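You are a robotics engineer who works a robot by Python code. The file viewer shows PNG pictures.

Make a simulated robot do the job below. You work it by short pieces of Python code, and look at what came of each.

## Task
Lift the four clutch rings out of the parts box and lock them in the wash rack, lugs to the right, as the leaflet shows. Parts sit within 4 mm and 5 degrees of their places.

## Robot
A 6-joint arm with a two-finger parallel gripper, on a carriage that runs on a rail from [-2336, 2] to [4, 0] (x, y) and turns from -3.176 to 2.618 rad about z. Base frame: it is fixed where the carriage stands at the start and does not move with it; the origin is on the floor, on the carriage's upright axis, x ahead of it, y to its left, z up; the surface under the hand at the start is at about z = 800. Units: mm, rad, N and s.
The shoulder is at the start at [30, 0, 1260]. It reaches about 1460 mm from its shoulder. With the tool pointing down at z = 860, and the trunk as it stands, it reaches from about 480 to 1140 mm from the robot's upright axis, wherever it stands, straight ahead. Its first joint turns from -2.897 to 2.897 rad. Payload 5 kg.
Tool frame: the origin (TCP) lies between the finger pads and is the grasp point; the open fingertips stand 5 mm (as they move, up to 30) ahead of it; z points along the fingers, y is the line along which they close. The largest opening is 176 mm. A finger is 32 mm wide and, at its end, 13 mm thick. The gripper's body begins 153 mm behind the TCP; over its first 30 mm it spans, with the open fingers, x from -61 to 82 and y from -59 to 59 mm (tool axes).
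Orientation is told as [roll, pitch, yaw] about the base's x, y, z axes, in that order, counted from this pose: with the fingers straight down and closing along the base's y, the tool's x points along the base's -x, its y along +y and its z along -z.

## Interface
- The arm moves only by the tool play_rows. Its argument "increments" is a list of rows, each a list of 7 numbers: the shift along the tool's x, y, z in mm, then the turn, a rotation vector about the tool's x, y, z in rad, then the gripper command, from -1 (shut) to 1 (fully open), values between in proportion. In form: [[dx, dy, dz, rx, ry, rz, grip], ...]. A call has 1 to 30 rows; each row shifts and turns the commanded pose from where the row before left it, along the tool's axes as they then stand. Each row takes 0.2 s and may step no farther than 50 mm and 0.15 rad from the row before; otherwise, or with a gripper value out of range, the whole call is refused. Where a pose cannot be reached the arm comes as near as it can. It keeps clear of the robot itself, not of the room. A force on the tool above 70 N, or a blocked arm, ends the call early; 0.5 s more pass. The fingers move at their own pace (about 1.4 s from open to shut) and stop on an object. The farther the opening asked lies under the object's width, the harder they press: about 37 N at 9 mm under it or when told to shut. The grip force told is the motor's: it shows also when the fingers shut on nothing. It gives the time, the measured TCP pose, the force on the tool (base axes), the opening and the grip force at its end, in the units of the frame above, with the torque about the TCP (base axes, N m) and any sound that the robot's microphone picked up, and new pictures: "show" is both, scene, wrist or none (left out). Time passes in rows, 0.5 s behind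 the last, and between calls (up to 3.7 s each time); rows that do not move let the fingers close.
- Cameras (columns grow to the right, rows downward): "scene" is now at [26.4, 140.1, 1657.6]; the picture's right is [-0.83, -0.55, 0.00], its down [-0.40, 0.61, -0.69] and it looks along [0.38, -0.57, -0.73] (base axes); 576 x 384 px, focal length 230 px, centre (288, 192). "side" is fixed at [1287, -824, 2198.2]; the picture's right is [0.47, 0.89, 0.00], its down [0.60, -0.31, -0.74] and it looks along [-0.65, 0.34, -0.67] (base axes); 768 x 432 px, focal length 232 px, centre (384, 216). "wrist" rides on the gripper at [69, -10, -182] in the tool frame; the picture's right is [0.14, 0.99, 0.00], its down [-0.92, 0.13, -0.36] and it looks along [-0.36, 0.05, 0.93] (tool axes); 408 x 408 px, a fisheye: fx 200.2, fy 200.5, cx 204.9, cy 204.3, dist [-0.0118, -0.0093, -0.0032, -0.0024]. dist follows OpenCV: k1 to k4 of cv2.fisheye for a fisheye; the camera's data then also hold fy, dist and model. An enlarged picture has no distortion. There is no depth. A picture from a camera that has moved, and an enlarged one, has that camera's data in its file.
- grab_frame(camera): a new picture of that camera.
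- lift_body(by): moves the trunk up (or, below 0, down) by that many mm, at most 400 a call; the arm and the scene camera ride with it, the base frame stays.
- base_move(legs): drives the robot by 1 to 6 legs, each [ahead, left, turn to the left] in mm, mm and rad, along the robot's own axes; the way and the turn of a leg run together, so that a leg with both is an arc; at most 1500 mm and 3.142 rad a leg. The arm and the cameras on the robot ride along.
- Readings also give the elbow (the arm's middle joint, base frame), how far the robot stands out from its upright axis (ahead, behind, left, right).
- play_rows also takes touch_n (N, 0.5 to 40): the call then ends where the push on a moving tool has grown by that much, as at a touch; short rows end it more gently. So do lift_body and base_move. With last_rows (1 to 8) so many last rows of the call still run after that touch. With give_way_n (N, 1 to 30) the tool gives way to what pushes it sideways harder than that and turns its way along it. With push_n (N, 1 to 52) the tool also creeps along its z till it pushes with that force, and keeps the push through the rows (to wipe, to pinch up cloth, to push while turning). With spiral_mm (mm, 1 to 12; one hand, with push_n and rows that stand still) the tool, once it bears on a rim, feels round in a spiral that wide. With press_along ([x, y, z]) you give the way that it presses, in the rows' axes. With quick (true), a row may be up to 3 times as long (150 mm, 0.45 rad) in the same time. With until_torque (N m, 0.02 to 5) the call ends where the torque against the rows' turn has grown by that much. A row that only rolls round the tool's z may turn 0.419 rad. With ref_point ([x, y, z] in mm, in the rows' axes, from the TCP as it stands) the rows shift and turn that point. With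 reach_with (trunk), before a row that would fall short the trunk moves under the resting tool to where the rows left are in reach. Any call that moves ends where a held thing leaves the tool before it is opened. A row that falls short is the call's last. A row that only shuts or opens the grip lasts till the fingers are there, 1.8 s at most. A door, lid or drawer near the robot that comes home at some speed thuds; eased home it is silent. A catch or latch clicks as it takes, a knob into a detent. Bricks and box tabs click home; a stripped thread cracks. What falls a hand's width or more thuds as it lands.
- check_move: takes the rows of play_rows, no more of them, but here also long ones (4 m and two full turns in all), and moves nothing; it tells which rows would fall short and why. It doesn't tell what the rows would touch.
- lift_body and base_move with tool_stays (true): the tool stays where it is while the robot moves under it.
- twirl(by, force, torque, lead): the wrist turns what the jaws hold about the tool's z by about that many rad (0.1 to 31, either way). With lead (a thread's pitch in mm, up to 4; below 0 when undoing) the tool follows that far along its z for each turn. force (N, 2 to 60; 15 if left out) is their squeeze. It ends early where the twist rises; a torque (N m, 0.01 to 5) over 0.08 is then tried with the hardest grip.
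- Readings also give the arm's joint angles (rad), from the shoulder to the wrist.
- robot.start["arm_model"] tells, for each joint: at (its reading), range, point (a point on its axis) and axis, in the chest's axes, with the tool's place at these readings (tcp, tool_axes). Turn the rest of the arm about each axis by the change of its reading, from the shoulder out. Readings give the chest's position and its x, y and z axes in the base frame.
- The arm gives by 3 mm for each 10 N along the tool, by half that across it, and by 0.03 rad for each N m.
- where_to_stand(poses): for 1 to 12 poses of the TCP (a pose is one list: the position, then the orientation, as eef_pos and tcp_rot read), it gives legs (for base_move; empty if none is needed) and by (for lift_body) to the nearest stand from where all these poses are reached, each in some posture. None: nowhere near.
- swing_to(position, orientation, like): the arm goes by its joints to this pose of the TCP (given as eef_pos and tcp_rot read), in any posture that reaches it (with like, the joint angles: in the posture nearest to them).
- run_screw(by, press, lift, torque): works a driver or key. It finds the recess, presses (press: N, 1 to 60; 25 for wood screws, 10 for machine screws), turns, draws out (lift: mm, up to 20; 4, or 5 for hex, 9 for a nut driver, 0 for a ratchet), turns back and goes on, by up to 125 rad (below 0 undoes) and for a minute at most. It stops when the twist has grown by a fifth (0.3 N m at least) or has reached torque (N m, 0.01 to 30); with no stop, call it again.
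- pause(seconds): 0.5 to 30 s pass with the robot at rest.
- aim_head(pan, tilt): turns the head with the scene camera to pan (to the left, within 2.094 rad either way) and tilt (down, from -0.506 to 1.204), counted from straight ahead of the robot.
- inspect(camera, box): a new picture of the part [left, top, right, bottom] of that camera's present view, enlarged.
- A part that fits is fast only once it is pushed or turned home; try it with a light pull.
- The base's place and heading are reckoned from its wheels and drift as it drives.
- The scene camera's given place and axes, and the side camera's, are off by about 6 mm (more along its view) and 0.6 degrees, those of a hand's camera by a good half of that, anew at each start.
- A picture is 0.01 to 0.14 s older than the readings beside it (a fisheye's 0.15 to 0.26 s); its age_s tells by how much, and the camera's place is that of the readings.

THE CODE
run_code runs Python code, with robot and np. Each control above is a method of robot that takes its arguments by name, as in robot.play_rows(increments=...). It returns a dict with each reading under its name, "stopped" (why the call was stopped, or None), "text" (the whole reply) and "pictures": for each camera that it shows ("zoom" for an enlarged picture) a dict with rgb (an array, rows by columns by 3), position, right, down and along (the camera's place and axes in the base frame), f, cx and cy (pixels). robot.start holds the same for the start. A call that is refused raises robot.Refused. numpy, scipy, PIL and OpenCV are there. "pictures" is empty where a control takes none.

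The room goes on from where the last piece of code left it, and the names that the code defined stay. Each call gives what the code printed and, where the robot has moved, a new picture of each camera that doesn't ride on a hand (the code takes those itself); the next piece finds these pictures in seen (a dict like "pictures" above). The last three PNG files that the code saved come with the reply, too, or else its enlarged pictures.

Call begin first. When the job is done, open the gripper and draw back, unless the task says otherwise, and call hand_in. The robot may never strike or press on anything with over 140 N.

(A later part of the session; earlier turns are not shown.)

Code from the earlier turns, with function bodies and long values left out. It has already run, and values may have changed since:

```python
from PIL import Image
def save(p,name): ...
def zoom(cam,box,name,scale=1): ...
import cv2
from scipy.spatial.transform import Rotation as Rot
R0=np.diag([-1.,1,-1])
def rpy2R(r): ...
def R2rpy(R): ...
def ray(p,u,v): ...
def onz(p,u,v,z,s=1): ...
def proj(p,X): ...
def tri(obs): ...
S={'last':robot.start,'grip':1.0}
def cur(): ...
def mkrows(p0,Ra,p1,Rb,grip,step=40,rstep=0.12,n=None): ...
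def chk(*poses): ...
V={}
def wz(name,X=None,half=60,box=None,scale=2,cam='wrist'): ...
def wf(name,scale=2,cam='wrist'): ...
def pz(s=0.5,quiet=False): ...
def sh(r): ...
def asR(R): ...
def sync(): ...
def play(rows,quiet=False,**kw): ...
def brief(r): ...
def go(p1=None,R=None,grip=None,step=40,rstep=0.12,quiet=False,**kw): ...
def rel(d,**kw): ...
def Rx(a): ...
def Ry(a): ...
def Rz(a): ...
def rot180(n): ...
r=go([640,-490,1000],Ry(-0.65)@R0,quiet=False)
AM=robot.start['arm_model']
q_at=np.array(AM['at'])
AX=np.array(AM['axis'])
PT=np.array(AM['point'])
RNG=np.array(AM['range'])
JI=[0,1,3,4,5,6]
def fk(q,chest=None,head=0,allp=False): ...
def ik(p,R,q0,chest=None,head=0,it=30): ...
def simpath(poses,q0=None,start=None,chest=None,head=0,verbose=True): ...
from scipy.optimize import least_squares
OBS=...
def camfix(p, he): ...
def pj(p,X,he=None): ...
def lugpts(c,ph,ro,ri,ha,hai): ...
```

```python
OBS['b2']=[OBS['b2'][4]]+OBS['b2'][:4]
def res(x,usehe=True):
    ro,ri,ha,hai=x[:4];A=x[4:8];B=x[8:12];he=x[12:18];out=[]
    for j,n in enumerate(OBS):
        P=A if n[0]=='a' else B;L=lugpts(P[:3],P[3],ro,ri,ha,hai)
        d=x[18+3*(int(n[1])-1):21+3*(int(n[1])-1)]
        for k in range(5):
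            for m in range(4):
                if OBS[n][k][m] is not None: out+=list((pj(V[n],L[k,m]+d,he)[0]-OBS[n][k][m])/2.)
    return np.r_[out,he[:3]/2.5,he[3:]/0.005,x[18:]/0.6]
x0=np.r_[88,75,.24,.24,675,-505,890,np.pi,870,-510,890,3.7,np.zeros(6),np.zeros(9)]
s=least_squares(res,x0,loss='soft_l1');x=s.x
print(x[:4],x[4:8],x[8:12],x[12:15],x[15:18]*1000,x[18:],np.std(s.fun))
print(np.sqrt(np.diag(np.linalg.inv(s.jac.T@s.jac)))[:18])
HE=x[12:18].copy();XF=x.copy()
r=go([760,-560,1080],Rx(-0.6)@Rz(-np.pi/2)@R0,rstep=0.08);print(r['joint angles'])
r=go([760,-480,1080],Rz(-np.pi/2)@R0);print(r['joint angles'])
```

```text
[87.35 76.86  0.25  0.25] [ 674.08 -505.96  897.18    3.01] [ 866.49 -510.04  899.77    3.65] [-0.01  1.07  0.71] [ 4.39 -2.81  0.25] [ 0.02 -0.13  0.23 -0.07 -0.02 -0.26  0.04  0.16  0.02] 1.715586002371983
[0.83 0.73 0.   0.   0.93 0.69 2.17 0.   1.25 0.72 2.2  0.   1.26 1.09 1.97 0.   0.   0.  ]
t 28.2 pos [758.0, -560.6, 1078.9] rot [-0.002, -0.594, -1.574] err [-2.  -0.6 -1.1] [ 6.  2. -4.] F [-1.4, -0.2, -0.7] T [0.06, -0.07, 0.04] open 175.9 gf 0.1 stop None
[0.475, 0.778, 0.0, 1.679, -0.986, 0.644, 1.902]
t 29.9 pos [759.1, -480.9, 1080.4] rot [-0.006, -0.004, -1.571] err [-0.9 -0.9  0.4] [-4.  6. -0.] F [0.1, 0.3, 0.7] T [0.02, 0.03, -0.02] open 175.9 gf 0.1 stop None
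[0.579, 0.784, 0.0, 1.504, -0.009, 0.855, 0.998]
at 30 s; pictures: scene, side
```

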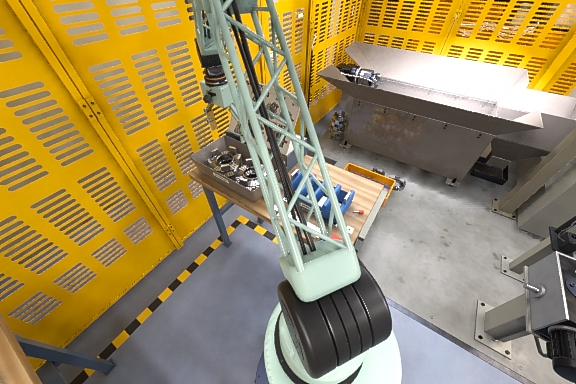

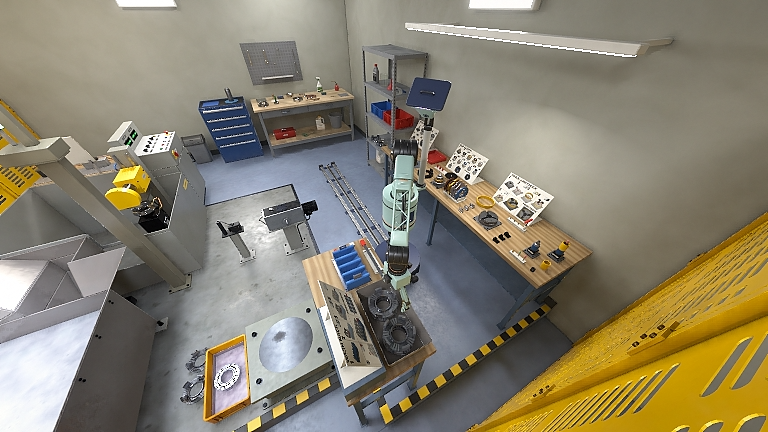

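```python
x=XF
for n in OBS:
    P=x[4:8] if n[0]=='a' else x[8:12];L=lugpts(P[:3],P[3],*x[:4])
    print(n,[[tuple(np.round(pj(V[n],L[k,m],HE)[0]-OBS[n][k][m]).astype(int).tolist()) for m in range(4) if OBS[n][k][m]] for k in range(5)])
def T(*o): return tri([(camfix(V[n],HE) if 'tcp' in V[n] and not n.startswith('s_') else V[n],u,v,V[n]['s']) for n,u,v in o])
for k in range(5):
    for m in range(4):
        o=[(n,*OBS[n][k][m]) for n in('a1','a2','a3') if OBS[n][k][m]]
        X,e=T(*o);d=X[:2]-x[4:6];print(k,m,X,e,'r %.1f ang %.1f'%(np.hypot(*d),np.degrees(np.arctan2(d[1],d[0]))))
```

```text
a1 [[(6, 2), (3, 2), (6, 0), (4, 1)], [(1, 4), (0, -1), (3, 6), (-1, -2)], [(1, 1), (2, -2), (0, 2), (4, -2)], [(3, 0), (5, -3), (-2, 3), (2, -2)], [(7, -1), (6, 0), (4, 1), (4, -3)]]
a2 [[(0, 10), (0, 7), (-2, 9)], [(-4, 8), (-8, 6), (-6, 6), (-9, 4)], [(-7, 2), (1, -1), (-3, 4), (0, 1)], [(2, 0), (3, 0), (0, -2), (1, -4)], [(5, 3), (4, 5), (5, 2), (3, 4)]]
a3 [[(-2, -2), (-1, 3), (-1, -1), (0, 1)], [(0, 5), (-1, 1), (-1, 0), (0, 0)], [(-1, 2), (-1, 2), (-1, 2), (1, 0)], [(0, -1), (-2, -2), (-1, 0), (0, 0)], [(-2, -2), (0, -2), (-1, -1), (-2, 0)]]
b1 [[(-2, -9), (3, -1), (-3, -1), (2, 0)], [(-1, 0), (8, 2), (-1, 0), (2, 2)], [(0, 3), (-2, 1), (0, 2), (-3, 2)], [(0, 0), (-7, -4), (-3, -3), (-3, -2)], [(-4, -3), (0, -3), (-4, -3), (-1, -2)]]
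b2 [[(-1, 3), (-1, 2), (4, 0), (1, 0)], [(-5, -1), (-4, -3), (-5, 0), (-4, -3)], [(0, -6), (2, -9), (0, -8), (0, -8)], [(7, -5), (8, -4), (10, -3)], [(6, 0), (8, -1), (6, 0), (10, -2)]]
0 0 [ 587.29 -516.59  895.91] [0.52, 0.52] r 87.4 ang -173.0
0 1 [ 592.66 -472.85  895.4 ] [0.82, 1.19, 0.61] r 87.9 ang 157.9
0 2 [ 597.54 -514.6   895.95] [0.94, 1.26, 0.52] r 77.0 ang -173.6
0 3 [ 602.51 -477.17  895.15] [0.71, 1.28, 0.69] r 77.1 ang 158.1
1 0 [ 637.64 -425.82  894.7 ] [0.68, 0.81, 0.58] r 88.0 ang 114.5
1 1 [ 680.89 -418.15  895.08] [0.39, 0.49, 0.46] r 88.1 ang 85.6
1 2 [ 642.35 -435.71  894.85] [1.26, 0.93, 0.76] r 77.1 ang 114.3
1 3 [ 680.1  -428.78  894.97] [0.46, 0.48, 0.58] r 77.4 ang 85.5
2 0 [ 739.44 -446.78  894.75] [0.54, 0.36, 0.25] r 88.2 ang 42.2
2 1 [ 759.16 -485.06  896.35] [0.54, 0.46, 0.35] r 87.6 ang 13.8
2 2 [ 731.23 -453.94  895.87] [0.44, 0.38, 0.27] r 77.3 ang 42.3
2 3 [ 749.03 -487.55  896.24] [0.49, 0.52, 0.03] r 77.2 ang 13.8
3 0 [ 749.9  -549.21  897.41] [0.41, 0.37, 0.2] r 87.3 ang -29.7
3 1 [ 720.49 -580.19  897.84] [0.98, 0.87, 0.57] r 87.5 ang -58.0
3 2 [ 740.57 -543.85  897.74] [0.54, 0.57, 0.35] r 76.5 ang -29.7
3 3 [ 715.08 -571.49  897.04] [0.42, 0.5, 0.36] r 77.3 ang -58.0
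4 0 [ 656.54 -591.65  897.61] [1.26, 1.24, 0.59] r 87.5 ang -101.6
4 1 [ 617.75 -572.88  897.42] [1.06, 1.28, 0.31] r 87.5 ang -130.1
4 2 [ 658.22 -581.12  897.9 ] [0.79, 0.77, 0.39] r 76.8 ang -101.9
4 3 [ 624.82 -564.92  896.91] [0.99, 1.06, 0.27] r 76.8 ang -129.9
at 30 s; pictures: none, as the robot has not moved
```

```python
def camfix(p,he,dv=None):
    q=dict(p);pt,Rt=p['tcp'];dR=Rt@Rot.from_rotvec(he[3:6]).as_matrix()@Rt.T
    q['position']=np.array(p['position'])+Rt@he[:3]
    for k in('right','down','along'):q[k]=dR@np.array(p[k])
    if dv is None: dv=p.get('dv')
    if dv is not None:
        D=Rot.from_rotvec(dv[3:6]).as_matrix();w=pt-Rt[:,2]*150
        q['position']=w+D@(q['position']-w)+dv[:3]
        for k in('right','down','along'):q[k]=D@q[k]
    return q
def pj(p,X,he=None,dv=None):
    q=camfix(p,HE if he is None else he,dv) if p.get('cam','wrist')=='wrist' else p
    return (proj(q,X)+.5)*p['s']-.5
def res(x):
    ro,ri,ha,hai=x[:4];A=x[4:8];B=x[8:12];he=x[12:18];out=[]
    for j,n in enumerate(OBS):
        P=A if n[0]=='a' else B;L=lugpts(P[:3],P[3],ro,ri,ha,hai)
        d=x[18+6*(int(n[1])-1):24+6*(int(n[1])-1)]
        U=pj(V[n],L.reshape(-1,3),he,d).reshape(5,4,2)
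        for k in range(5):
            for m in range(4):
                if OBS[n][k][m] is not None: out+=list((U[k,m]-OBS[n][k][m])/2.)
    return np.r_[out,he[:3]/2.5,he[3:]/0.005,(x[18:].reshape(-1,6)/[.7,.7,.7,.003,.003,.003]).ravel()]
s=least_squares(res,np.r_[XF[:18],np.zeros(18)],loss='soft_l1');x=s.x
print(x[:4],x[4:8],x[8:12],x[12:15],x[15:18]*1000,'\n',x[18:].reshape(-1,6)*[1,1,1,1000,1000,1000],np.std(s.fun))
HE=x[12:18].copy();XF=x.copy()
for n in ('a1','a2','a3','b1','b2','b3'): V[n]['dv']=x[18+6*(int(n[1])-1):24+6*(int(n[1])-1)]
def oncyl(n,u,v,c,r):
    q=camfix(V[n],HE);s=V[n]['s'];d=ray(q,(u+.5)/s-.5,(v+.5)/s-.5);o=q['position']
    a=d[:2]@d[:2];b=2*d[:2]@(o[:2]-c[:2]);cc=(o[:2]-c[:2])@(o[:2]-c[:2])-r*r
    D=b*b-4*a*cc
    return [o+d*t for t in((-b-np.sqrt(D))/2/a,(-b+np.sqrt(D))/2/a)]
B=x[8:11]
for nm,u,v in [('lug top',586,352),('lug base',555,193),('plate top',640,186),('plate bottom',640,158),('lower lug base',755,45),('lower bottom',680,3)]:
    print(nm,oncyl('b3',u,v,B,x[0])[0])
def overlay(n,curves,out='o.png',col=(255,0,0)):
    im=np.array(Image.open(n+'.png').convert('RGB')).copy()
    for c in curves:
        U=pj(V[n],np.array(c))
        cv2.polylines(im,[np.round(U*8).astype(np.int32)],False,col,1,cv2.LINE_AA,3)
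    Image.fromarray(im).save(out)
def circ(c,r,z): a=np.linspace(0,2*np.pi,90);return np.c_[c[0]+r*np.cos(a),c[1]+r*np.sin(a),np.full(90,z)]
# hub top circle from points
hp={'b1':[(620,353),(385,560),(620,764),(848,555)],'b3':[(560,492),(222,725),(440,858),(795,640)],'b2':[(530,479),(302,690),(490,872),(707,660)]}
def rh(y):
    out=[]
    for n in hp:
        for u,v in hp[n]:
            X=onz(camfix(V[n],HE),u,v,y[1],3);out.append(np.hypot(*(X[:2]-B[:2]))-y[0])
    return out
s2=least_squares(rh,[40,885]);print(s2.x,np.round(s2.fun,1))
overlay('b3',[circ(B,s2.x[0],s2.x[1]),circ(B,s2.x[0]+5,s2.x[1]),circ(B,x[0],B[2]),circ(B,x[0],B[2]-35),circ(B,x[0],B[2]-42)])
```

```text
[88.05 77.38  0.25  0.25] [ 674.14 -506.5   896.15    3.01] [ 868.31 -510.26  896.1     3.65] [-1.31 -0.7  -0.22] [-0.03  1.12  0.47] 
 [[ 0.1   0.06 -0.47 -0.17 -0.05 -2.26]
 [-0.05 -0.03  0.54  0.48 -0.66 13.37]
 [-0.05 -0.03 -0.04  0.32 -0.2  -1.33]] 0.8591763040196005
lug top [ 790.85 -468.4   895.76]
lug base [ 790.88 -468.35  863.07]
plate top [ 796.81 -458.88  862.38]
plate bottom [ 797.32 -458.18  856.21]
lower lug base [ 812.02 -442.55  825.35]
lower bottom [ 804.53 -449.56  818.19]
[ 43.73 871.73] [-0.1 -0.5 -0.4  1.2 -1.1  0.4 -0.8  1.7 -0.1  0.1  0.2 -0.6]
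at 30 s; pictures: o.png
```

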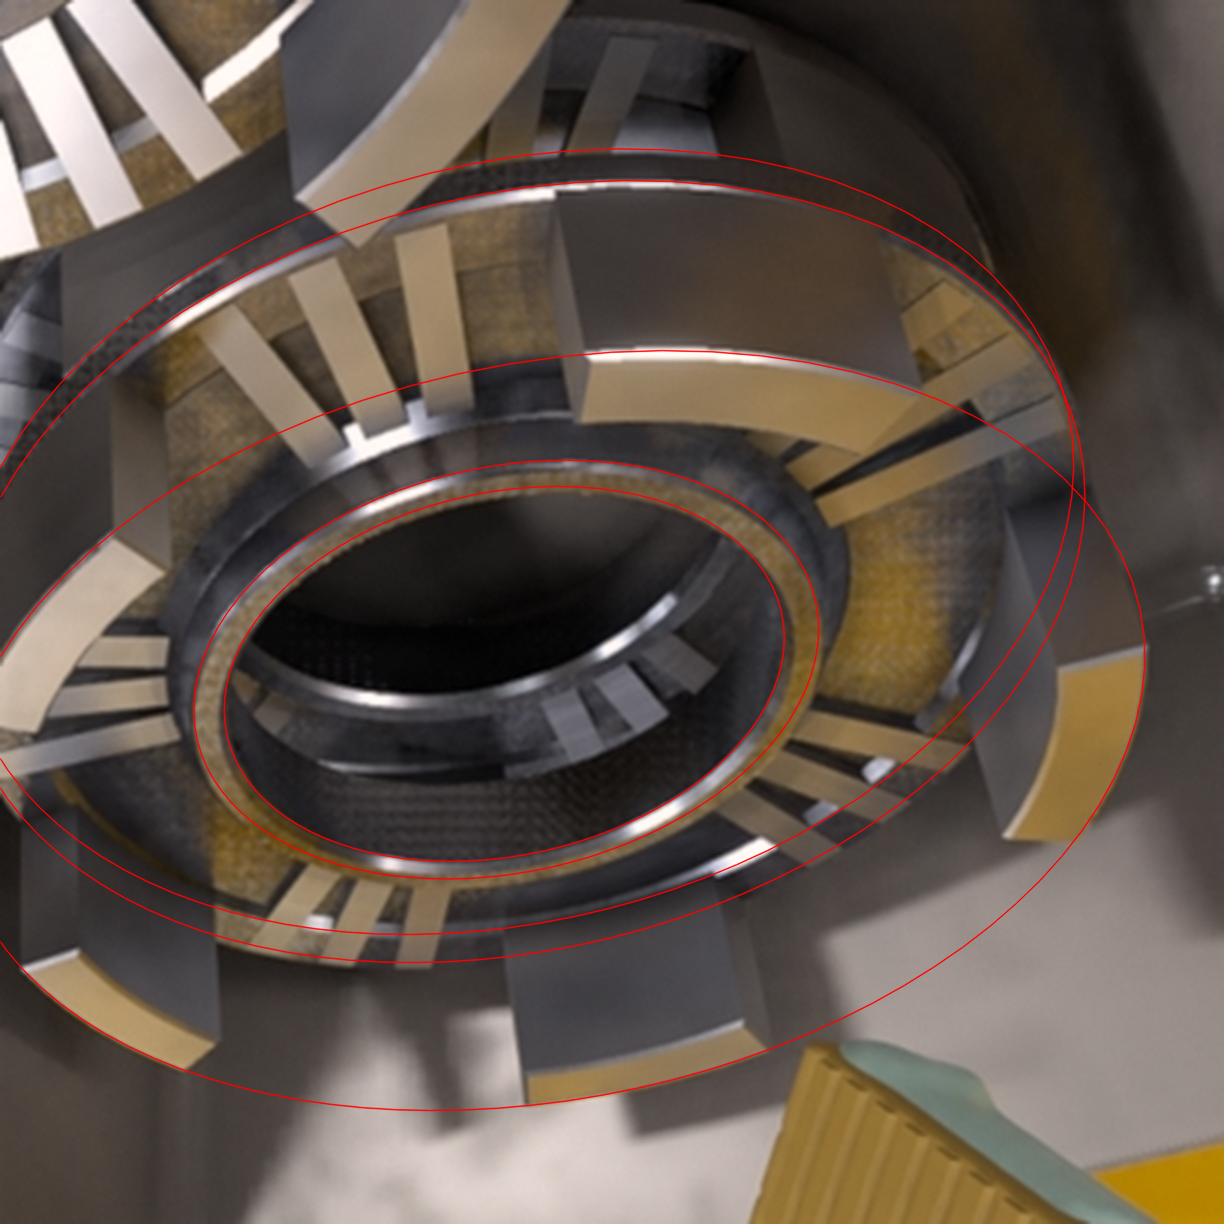

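```python
def goc(p,R=None,pause=True,**kw):
    p0,Ra=S['cmd'];Rb=Ra if R is None else asR(R)
    ok,q=simpath([(p,Rb)],verbose=False)
    if not ok:
        simpath([(p,Rb)]);raise RuntimeError('path not ok')
    r=go(p,Rb,**kw)
    if 'out of reach' in r['text']: sync();raise RuntimeError('short')
    if pause and not r['stopped']: r=pz(0.6,True)
    return r
Rm=Rz(-np.pi/2)@R0
goc([320,-490,1060],Rm)
wz('r2a',[400,-580,860],62,scale=3);wz('r2b',[230,-580,860],62,scale=3);wf('w5')
```

```text
t 32.7 pos [319.0, -486.9, 1060.6] rot [0.012, 0.0, -1.574] err [-1.   3.1  0.6] [ -0. -12.  -3.] F [0.1, 0.2, -0.3] T [0.0, 0.02, 0.01] open 175.9 gf 0.1 stop None
at 33 s; pictures: scene, side, r2a.png, r2b.png, w5.png
```

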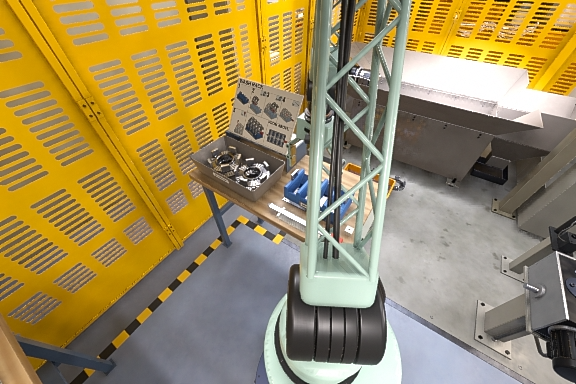

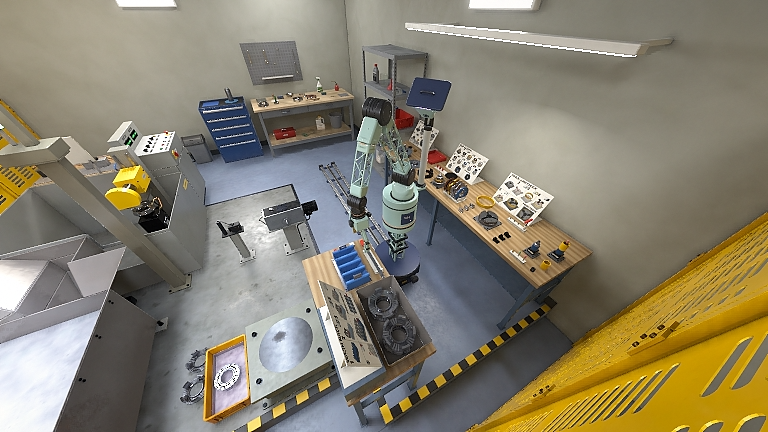

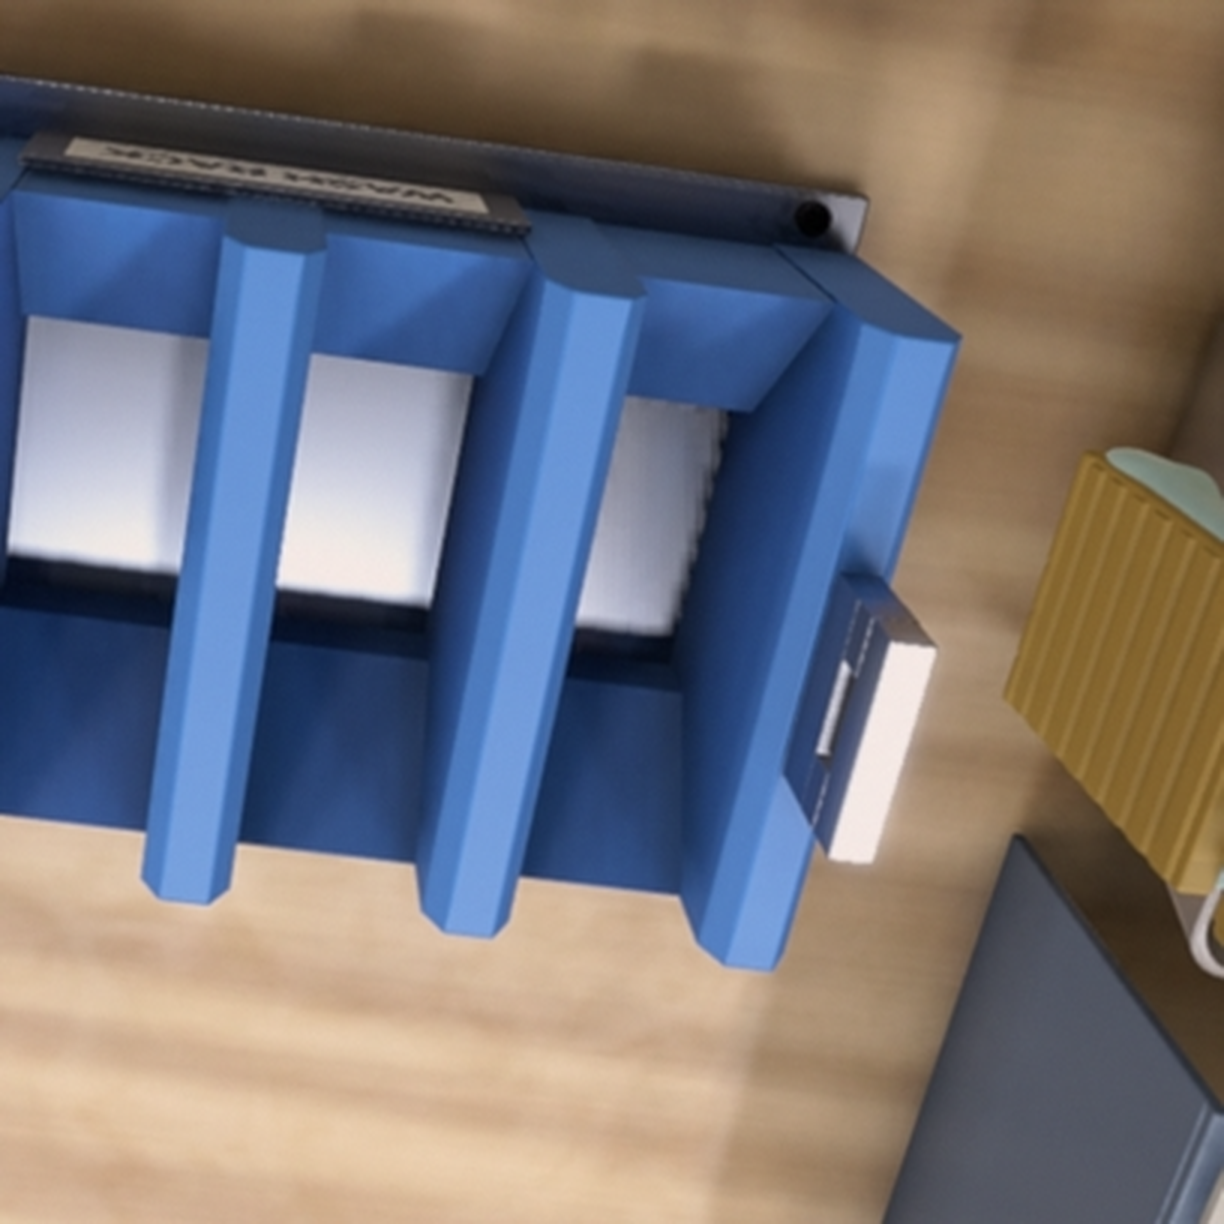

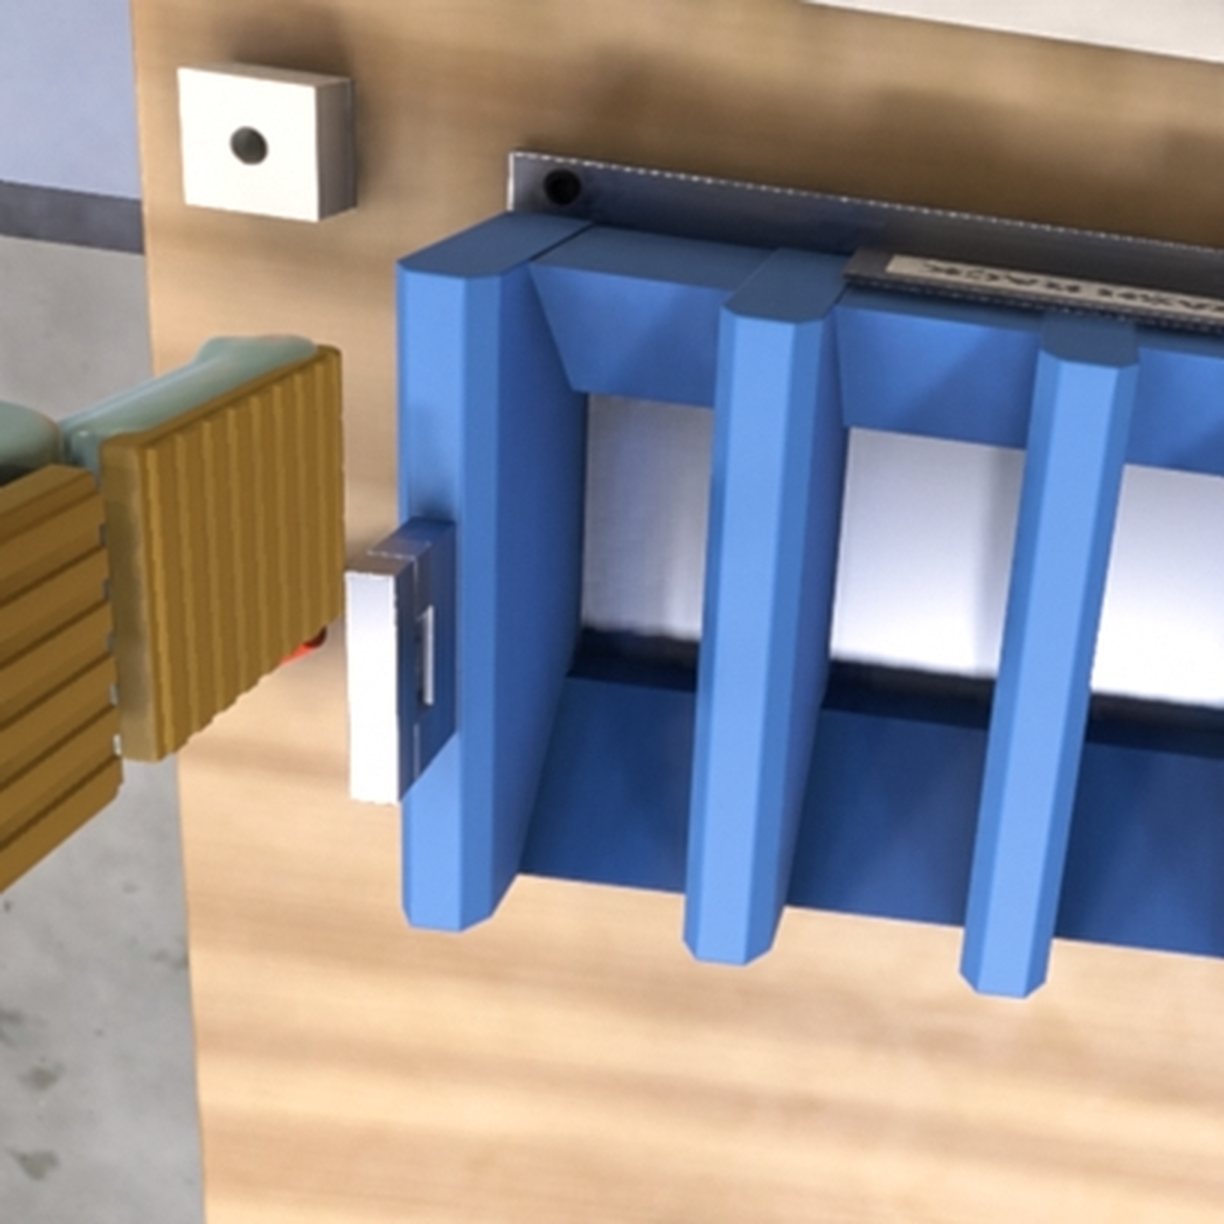

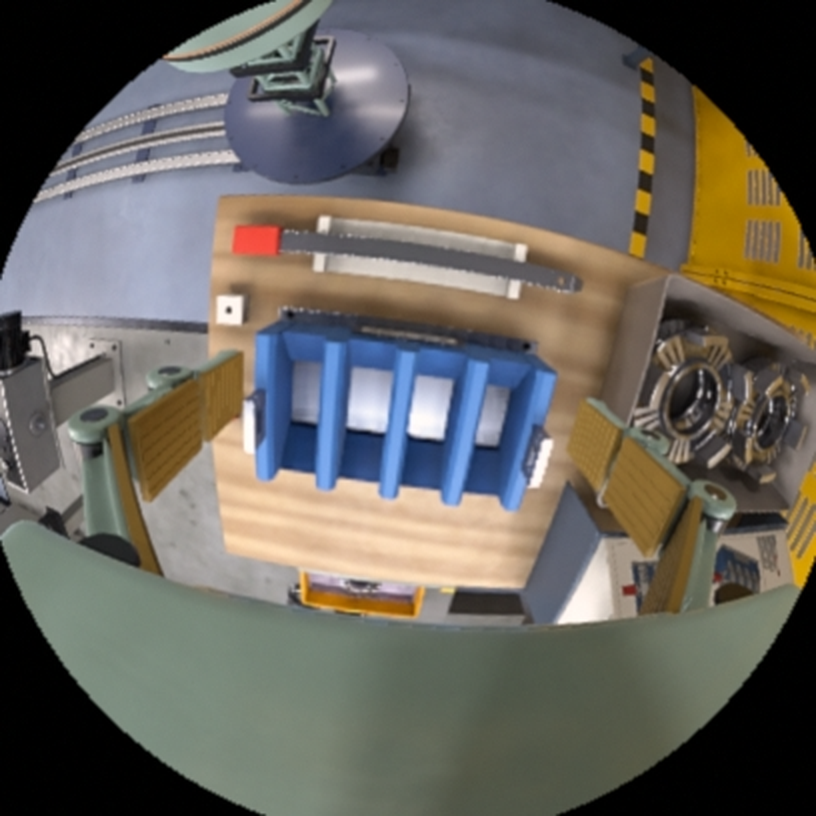

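```python
wz('bar1a',[170,-410,825],50,scale=3);wz('bar1b',[440,-410,825],45,scale=3)
goc([320,-720,1060],Rm)
wz('r3a',[400,-580,860],62,scale=3);wz('r3b',[220,-580,860],62,scale=3)
goc([150,-590,1000],R0)
wz('r4',[260,-580,880],62,scale=3);wz('p1',[125,-610,805],30,scale=2)
Image.open('r3a.png').save('r3a.png');Image.open('r3b.png').save('r3b.png');Image.open('r4.png').save('r4.png')
```

```text
t 34.9 pos [318.6, -719.7, 1060.1] rot [-0.005, 0.014, -1.574] err [-1.4  0.3  0.1] [14.  5. -3.] F [-0.5, 0.4, -0.6] T [-0.06, -0.06, 0.01] open 175.9 gf 0.2 stop None
t 38.7 pos [147.5, -588.8, 1001.2] rot [-0.004, -0.002, 0.003] err [-2.5  1.2  1.2] [-4. -2.  3.] F [-0.4, -0.2, 0.0] T [0.0, -0.08, -0.03] open 175.9 gf 0.0 stop None
at 39 s; pictures: scene, side, r3a.png, r3b.png, r4.png
```

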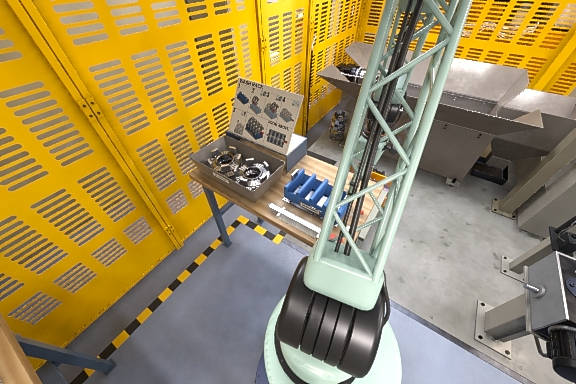

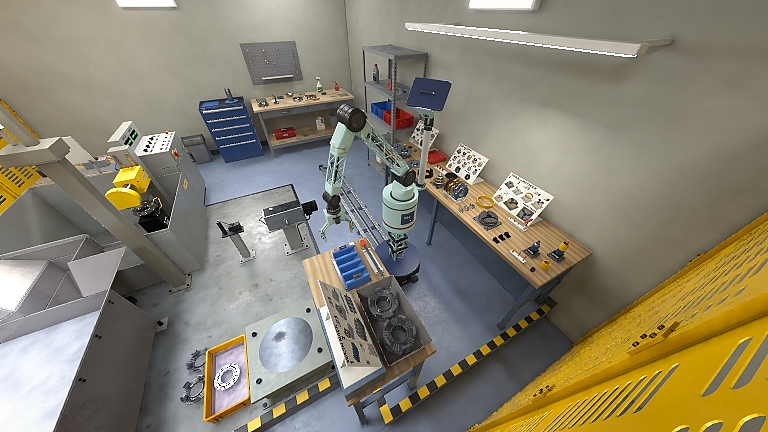

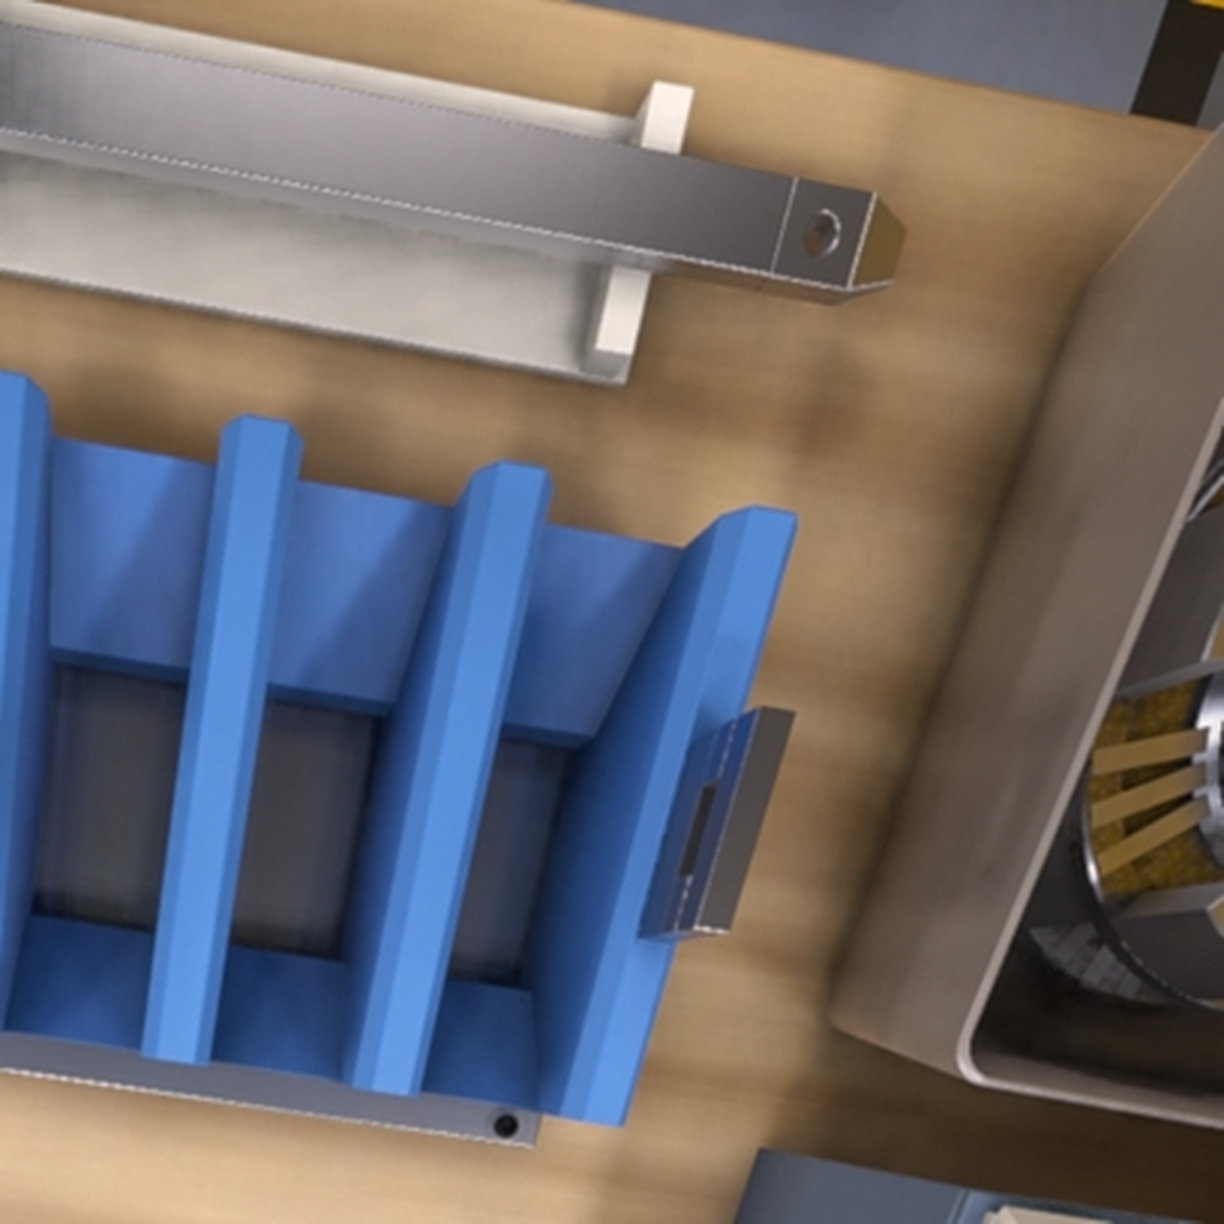

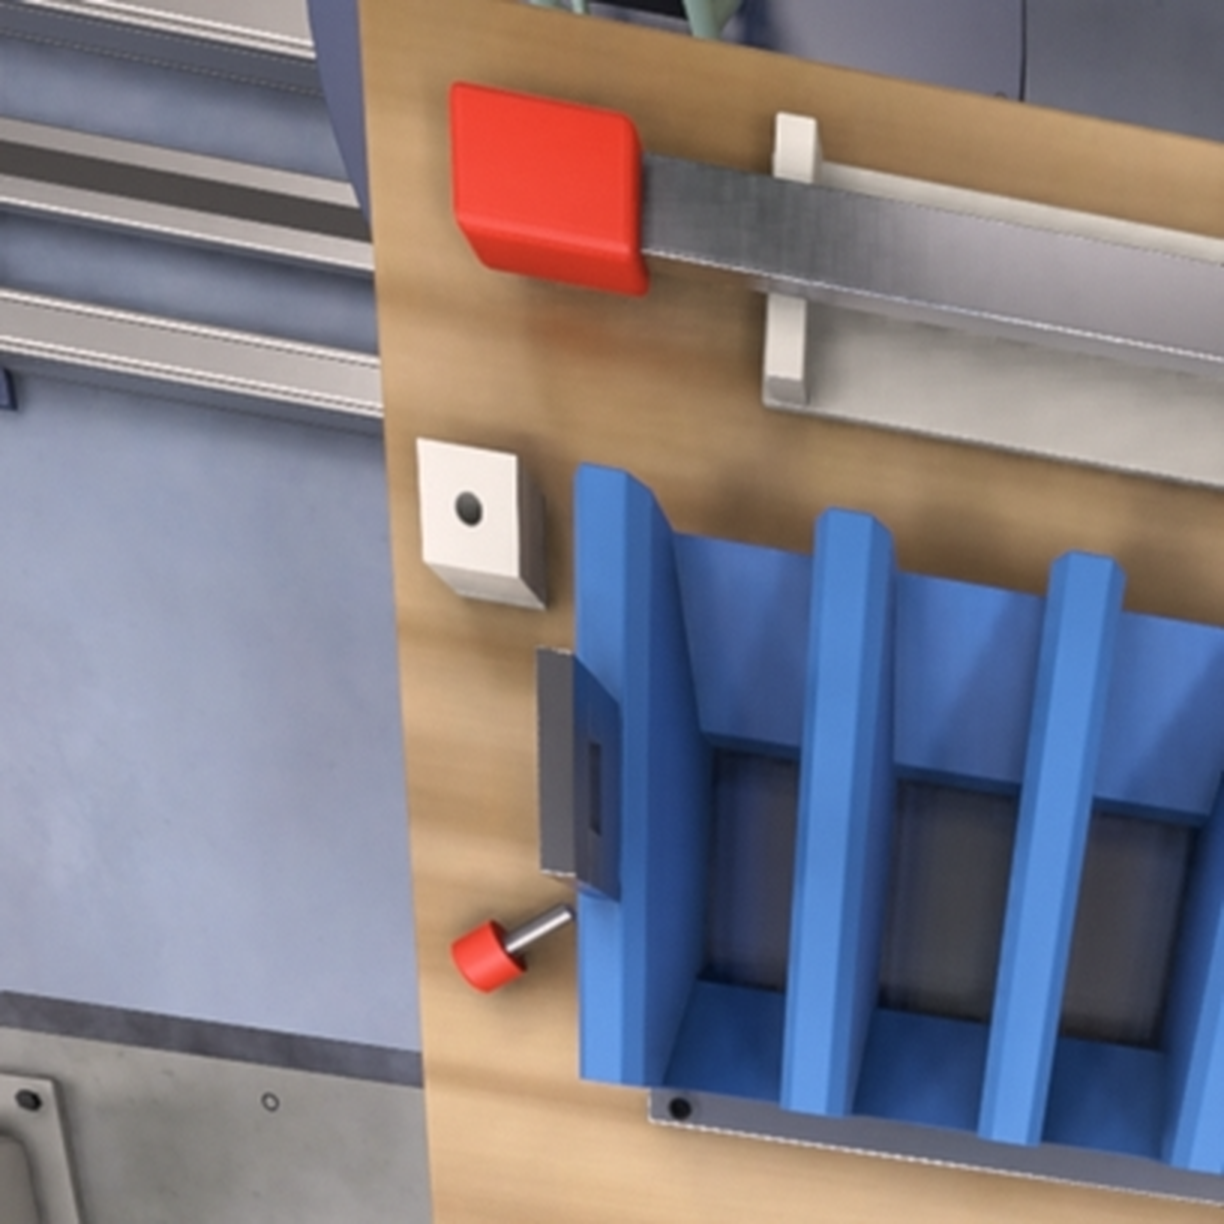

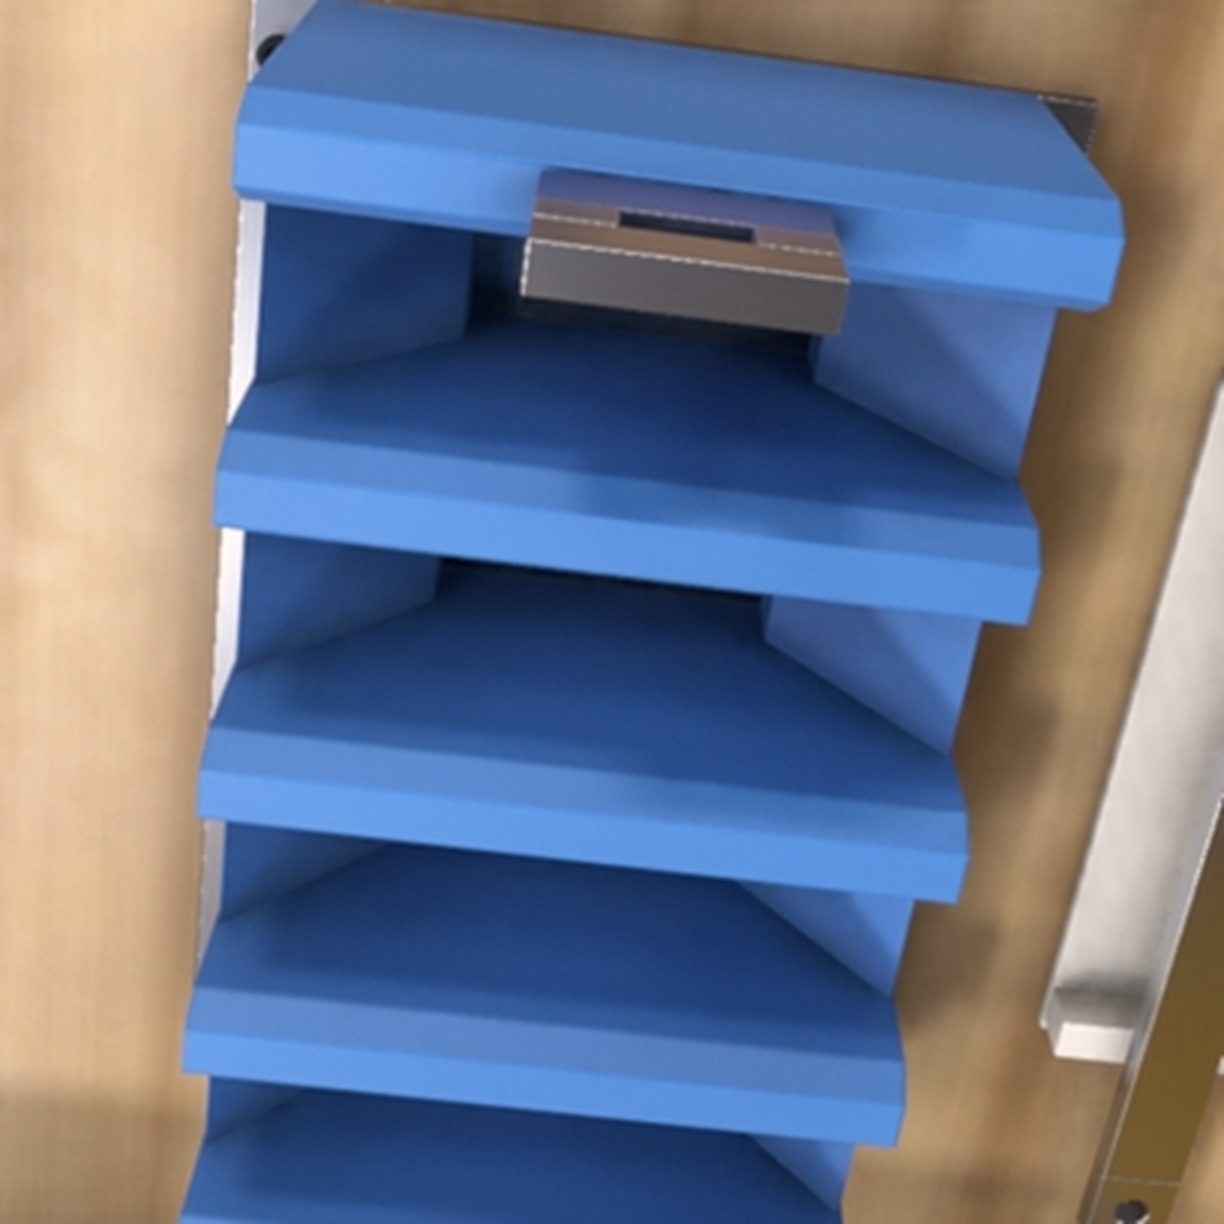

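```python
RO={'r2b':{'0Nm':(412,271),'0Np':(468,279),'0Fm':(411,928),'0Fp':(461,931),'1Nm':(735,316),'1Np':(795,322),'1Fm':(696,961),'1Fp':(747,965),'2Nm':(1057,361),'2Np':(1117,368),'2Fm':(977,993),'2Fp':(1027,997),'RNm':(347,571),'RNp':(396,574),'RFm':(352,800),'RFp':(399,803)},
'r2a':{'2Nm':(244,247),'2Np':(306,253),'2Fm':(160,900),'2Fp':(211,904),'3Nm':(572,291),'3Np':(633,297),'3Fm':(445,934),'3Fp':(494,938),'4Nm':(894,336),'4Np':(953,343),'4Fm':(724,966),'4Fp':(773,970),'LNm':(888,642),'LNp':(936,646),'LFm':(830,860),'LFp':(872,863)},
'r3a':{'2Nm':(241,415),'2Np':(287,420),'3Nm':(500,461),'3Np':(545,466),'3Fp':(415,1095),'4Nm':(752,506),'4Np':(796,513),'4Fp':(623,1126),'LNm':(761,707),'LNp':(795,711),'LFm':(694,929),'LFp':(728,933)},
'r3b':{'0Nm':(581,463),'0Np':(626,470),'0Fm':(581,1078),'1Nm':(829,508),'1Np':(874,514),'2Nm':(1069,551),'2Np':(1113,557),'RNm':(537,648),'RNp':(572,653),'RFm':(541,872),'RFp':(576,876)},
'r4':{'0Fm':(237,122),'0Fp':(233,187),'0Nm':(1125,240),'0Np':(1110,304),'1Fm':(217,469),'1Fp':(215,524),'1Nm':(1040,572),'1Np':(1027,625),'2Fm':(199,769),'2Fp':(197,815),'2Nm':(968,857),'2Np':(958,901),'3Fm':(185,1032),'3Fp':(183,1071),'3Nm':(904,1107),'3Np':(896,1145),'RFm':(527,238),'RFp':(521,295),'RNm':(849,280),'RNp':(838,334)},
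'r1':{'1Fm':(307,326),'1Fp':(304,381),'1Nm':(1017,436),'1Np':(1006,494),'2Fm':(287,657),'2Fp':(285,711),'2Nm':(950,755),'2Np':(942,806),'3Fm':(270,951),'3Fp':(268,997),'3Nm':(892,1035),'3Np':(885,1081)}}
def rackpt(k,P):
    cx,cy,zt,yaw,pitch,w,L,ze,xe,we,Le=P
    sy=1 if k[1]=='N' else -1;sx=1 if k[2]=='p' else -1
    if k[0] in'RL': l=[(xe if k[0]=='L' else -xe)+sx*we/2,sy*Le/2,ze]
    else: l=[(int(k[0])-2)*pitch+sx*w/2,sy*L/2,zt]
    return Rz(yaw)@np.array(l)+[cx,cy,0]
vid={'r1':0,'r2a':1,'r2b':1,'r3a':2,'r3b':2,'r4':3}
def res2(y):
    x=y[:36];P=y[36:47];dv=y[47:].reshape(-1,6);out=list(res(x))
    for n in RO:
        U=pj(V[n],np.array([rackpt(k,P) for k in RO[n]]),x[12:18],dv[vid[n]])
        out+=list(((U-np.array(list(RO[n].values())))/2).ravel())
    return np.r_[out,(dv/[.7,.7,.7,.003,.003,.003]).ravel()]
s=least_squares(res2,np.r_[XF,320,-579,880,0,70,12,155,915,140,9,50,np.zeros(24)],loss='soft_l1',x_scale='jac');y=s.x
print(y[:4],y[4:8],y[8:12],'HE',y[12:15],y[15:18]*1000,'\nrack',y[36:47],y[39]*1000,'\n',y[18:36].reshape(-1,6)*[1,1,1,1000,1000,1000],'\n',y[47:].reshape(-1,6)*[1,1,1,1000,1000,1000],np.std(s.fun))
print(np.sqrt(np.diag(np.linalg.inv(s.jac.T@s.jac)))[np.r_[0:18,36:47]])
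HE=y[12:18].copy();XF=y[:36].copy();RP=y[36:47].copy()
for n in ('a1','a2','a3','b1','b2','b3'): V[n]['dv']=y[18+6*(int(n[1])-1):24+6*(int(n[1])-1)]
for n in vid: V[n]['dv']=y[47:].reshape(-1,6)[vid[n]]
def onx(n,u,v,x0,ax=0):
    q=camfix(V[n],HE);s=V[n]['s'];d=ray(q,(u+.5)/s-.5,(v+.5)/s-.5);o=q['position'];return o+d*(x0-o[ax])/d[ax]
yN=RP[1]+RP[6]/2;yF=RP[1]-RP[6]/2
print('D2 near-end outline',[onx('r2a',u,v,yN,1) for u,v in[(222,233),(327,246)]],'D3',[onx('r2a',u,v,yN,1) for u,v in[(545,278),(645,293),(529,259)]])
print('V top',onx('r2a',14,192,yN,1),onx('r2a',832,303,yN,1),'V bottom',T(('r2a',750,411),('r3a',592,737)),T(('r2b',572,390),('r3b',700,733)),T(('r2b',567,677),('r3b',697,980)))
print('base corner',T(('r2b',511,153),('r4',1098,100)))
print('eyeR slot outer',[onx('r4',u,v,RP[0]-RP[8]-RP[9]/2) for u,v in[(621,211),(757,228),(617,226),(756,243)]])
print('eyeR slot inner',[onx('r2b',u,v,RP[0]-RP[8]+RP[9]/2) for u,v in[(419,614),(434,605),(420,711),(434,700)]])
print('eyeL slot inner',[onx('r3a',u,v,RP[0]+RP[8]-RP[9]/2) for u,v in[(704,786),(718,781),(678,878),(692,875)]])
print('block',T(('r2b',248,145),('r3b',468,509)))
```

```text
[89.21 78.39  0.25  0.25] [ 672.93 -506.19  892.62    3.01] [ 869.63 -509.62  892.76    3.66] HE [ 0.63 -1.19 -1.58] [-0.95  1.79 -1.37] 
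rack [ 319.48 -579.57  888.57   -0.     69.01   12.16  159.85  924.3   138.      9.55   51.69] -0.1817205663305594 
 [[ 0.53  0.28 -0.45  0.31 -1.6  -2.15]
 [-0.13 -0.22  0.57 -0.45 -0.18 13.37]
 [-0.33 -0.05 -0.07  0.14  0.42 -1.67]] 
 [[-0.6  -0.19 -0.22 -1.01  5.71 -1.25]
 [ 0.31  0.17  0.75  0.31 -0.07 -0.8 ]
 [-0.02  0.07  0.17 -0.   -0.8   1.2 ]
 [ 0.19 -0.05 -0.62  1.07 -0.8   1.42]] 0.7950416117774547
[0.82 0.72 0.   0.   0.95 0.94 2.52 0.   1.62 1.05 2.51 0.   0.86 0.84 2.35 0.   0.   0.   0.85 0.76 2.81 0.   0.33 0.15 0.76 2.68 0.66 0.23 0.32]
D2 near-end outline [array([ 308.14, -499.65,  879.4 ]), array([ 330.59, -499.65,  878.11])] D3 [array([ 377.4 , -499.65,  880.27]), array([ 398.83, -499.65,  881.57]), array([ 376.2 , -499.65,  863.43])]
V top [ 262.35 -499.65  867.03] [ 444.25 -499.65  866.05] V bottom (array([ 446.11, -539.39,  821.86]), [0.24, 0.24]) (array([ 191.64, -539.72,  821.41]), [0.08, 0.08]) (array([ 193.3 , -619.25,  822.92]), [0.46, 0.46])
base corner (array([ 170.03, -485.29,  804.74]), [0.06, 0.06])
eyeR slot outer [array([ 176.7 , -590.79,  905.11]), array([ 176.7 , -567.41,  904.55]), array([ 176.7 , -591.32,  912.95]), array([ 176.7 , -568.01,  912.25])]
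eyeR slot inner [array([ 186.25, -566.69,  911.95]), array([ 186.25, -567.99,  903.3 ]), array([ 186.25, -589.45,  911.65]), array([ 186.25, -590.59,  903.38])]
eyeL slot inner [array([ 452.7 , -568.31,  905.04]), array([ 452.7 , -568.58,  912.92]), array([ 452.7 , -591.15,  905.1 ]), array([ 452.7 , -591.39,  913.55])]
block (array([ 113.56, -489.11,  823.95]), [0.2, 0.2])
at 39 s; pictures: none, as the robot has not moved
```

```python
def G(w): return float(np.clip(w/176*2-1,-1,1))
def grip(w,**kw): return play([[0,0,0,0,0,0,G(w) if w is not None else -1]],**kw)
goc([150,-590,1150],R0)
Rg=Rz(-0.45)@Ry(0.0)@R0
goc([750,-350,1250],Rg)
grip(45);pz(0.6)
def cz(name,cam,X,half,scale=2):
    p=wz(name,X,half,scale=scale,cam=cam);p['cam']=cam;return p
p0,Rc=cur()
cz('g1','side',p0+[0,0,130],50,2);cz('g2','scene',p0+[0,0,130],75,2.5);wf('w6')
```

```text
t 40.5 pos [149.0, -587.3, 1151.7] rot [-0.004, 0.003, -0.002] err [-1.   2.7  1.7] [-4.  3. -2.] F [-0.2, 0.5, -1.3] T [0.09, 0.0, 0.03] open 175.9 gf 0.1 stop None
t 44.9 pos [749.9, -350.1, 1249.5] rot [-0.014, 0.011, -0.452] err [-0.1 -0.1 -0.5] [-8. 16. -2.] F [0.4, -0.7, -0.6] T [0.05, 0.0, 0.02] open 175.9 gf 0.0 stop None
t 46.8 pos [749.5, -350.0, 1250.4] rot [-0.004, 0.003, -0.452] err [-0.5 -0.   0.4] [-2.  4. -2.] F [0.3, 0.1, -0.5] T [-0.01, 0.05, -0.04] open 45.3 gf 0.2 stop None
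    ['mean force: [0.0, 0.0, 0.15]']
pause [749.5, -350.0, 1250.4] [-0.004, 0.003, -0.452] [0.9, 0.3, -0.5] [-0.01, -0.04, 0.01] 45.3 0.1
at 47 s; pictures: scene, side, g1.png, g2.png, w6.png
```

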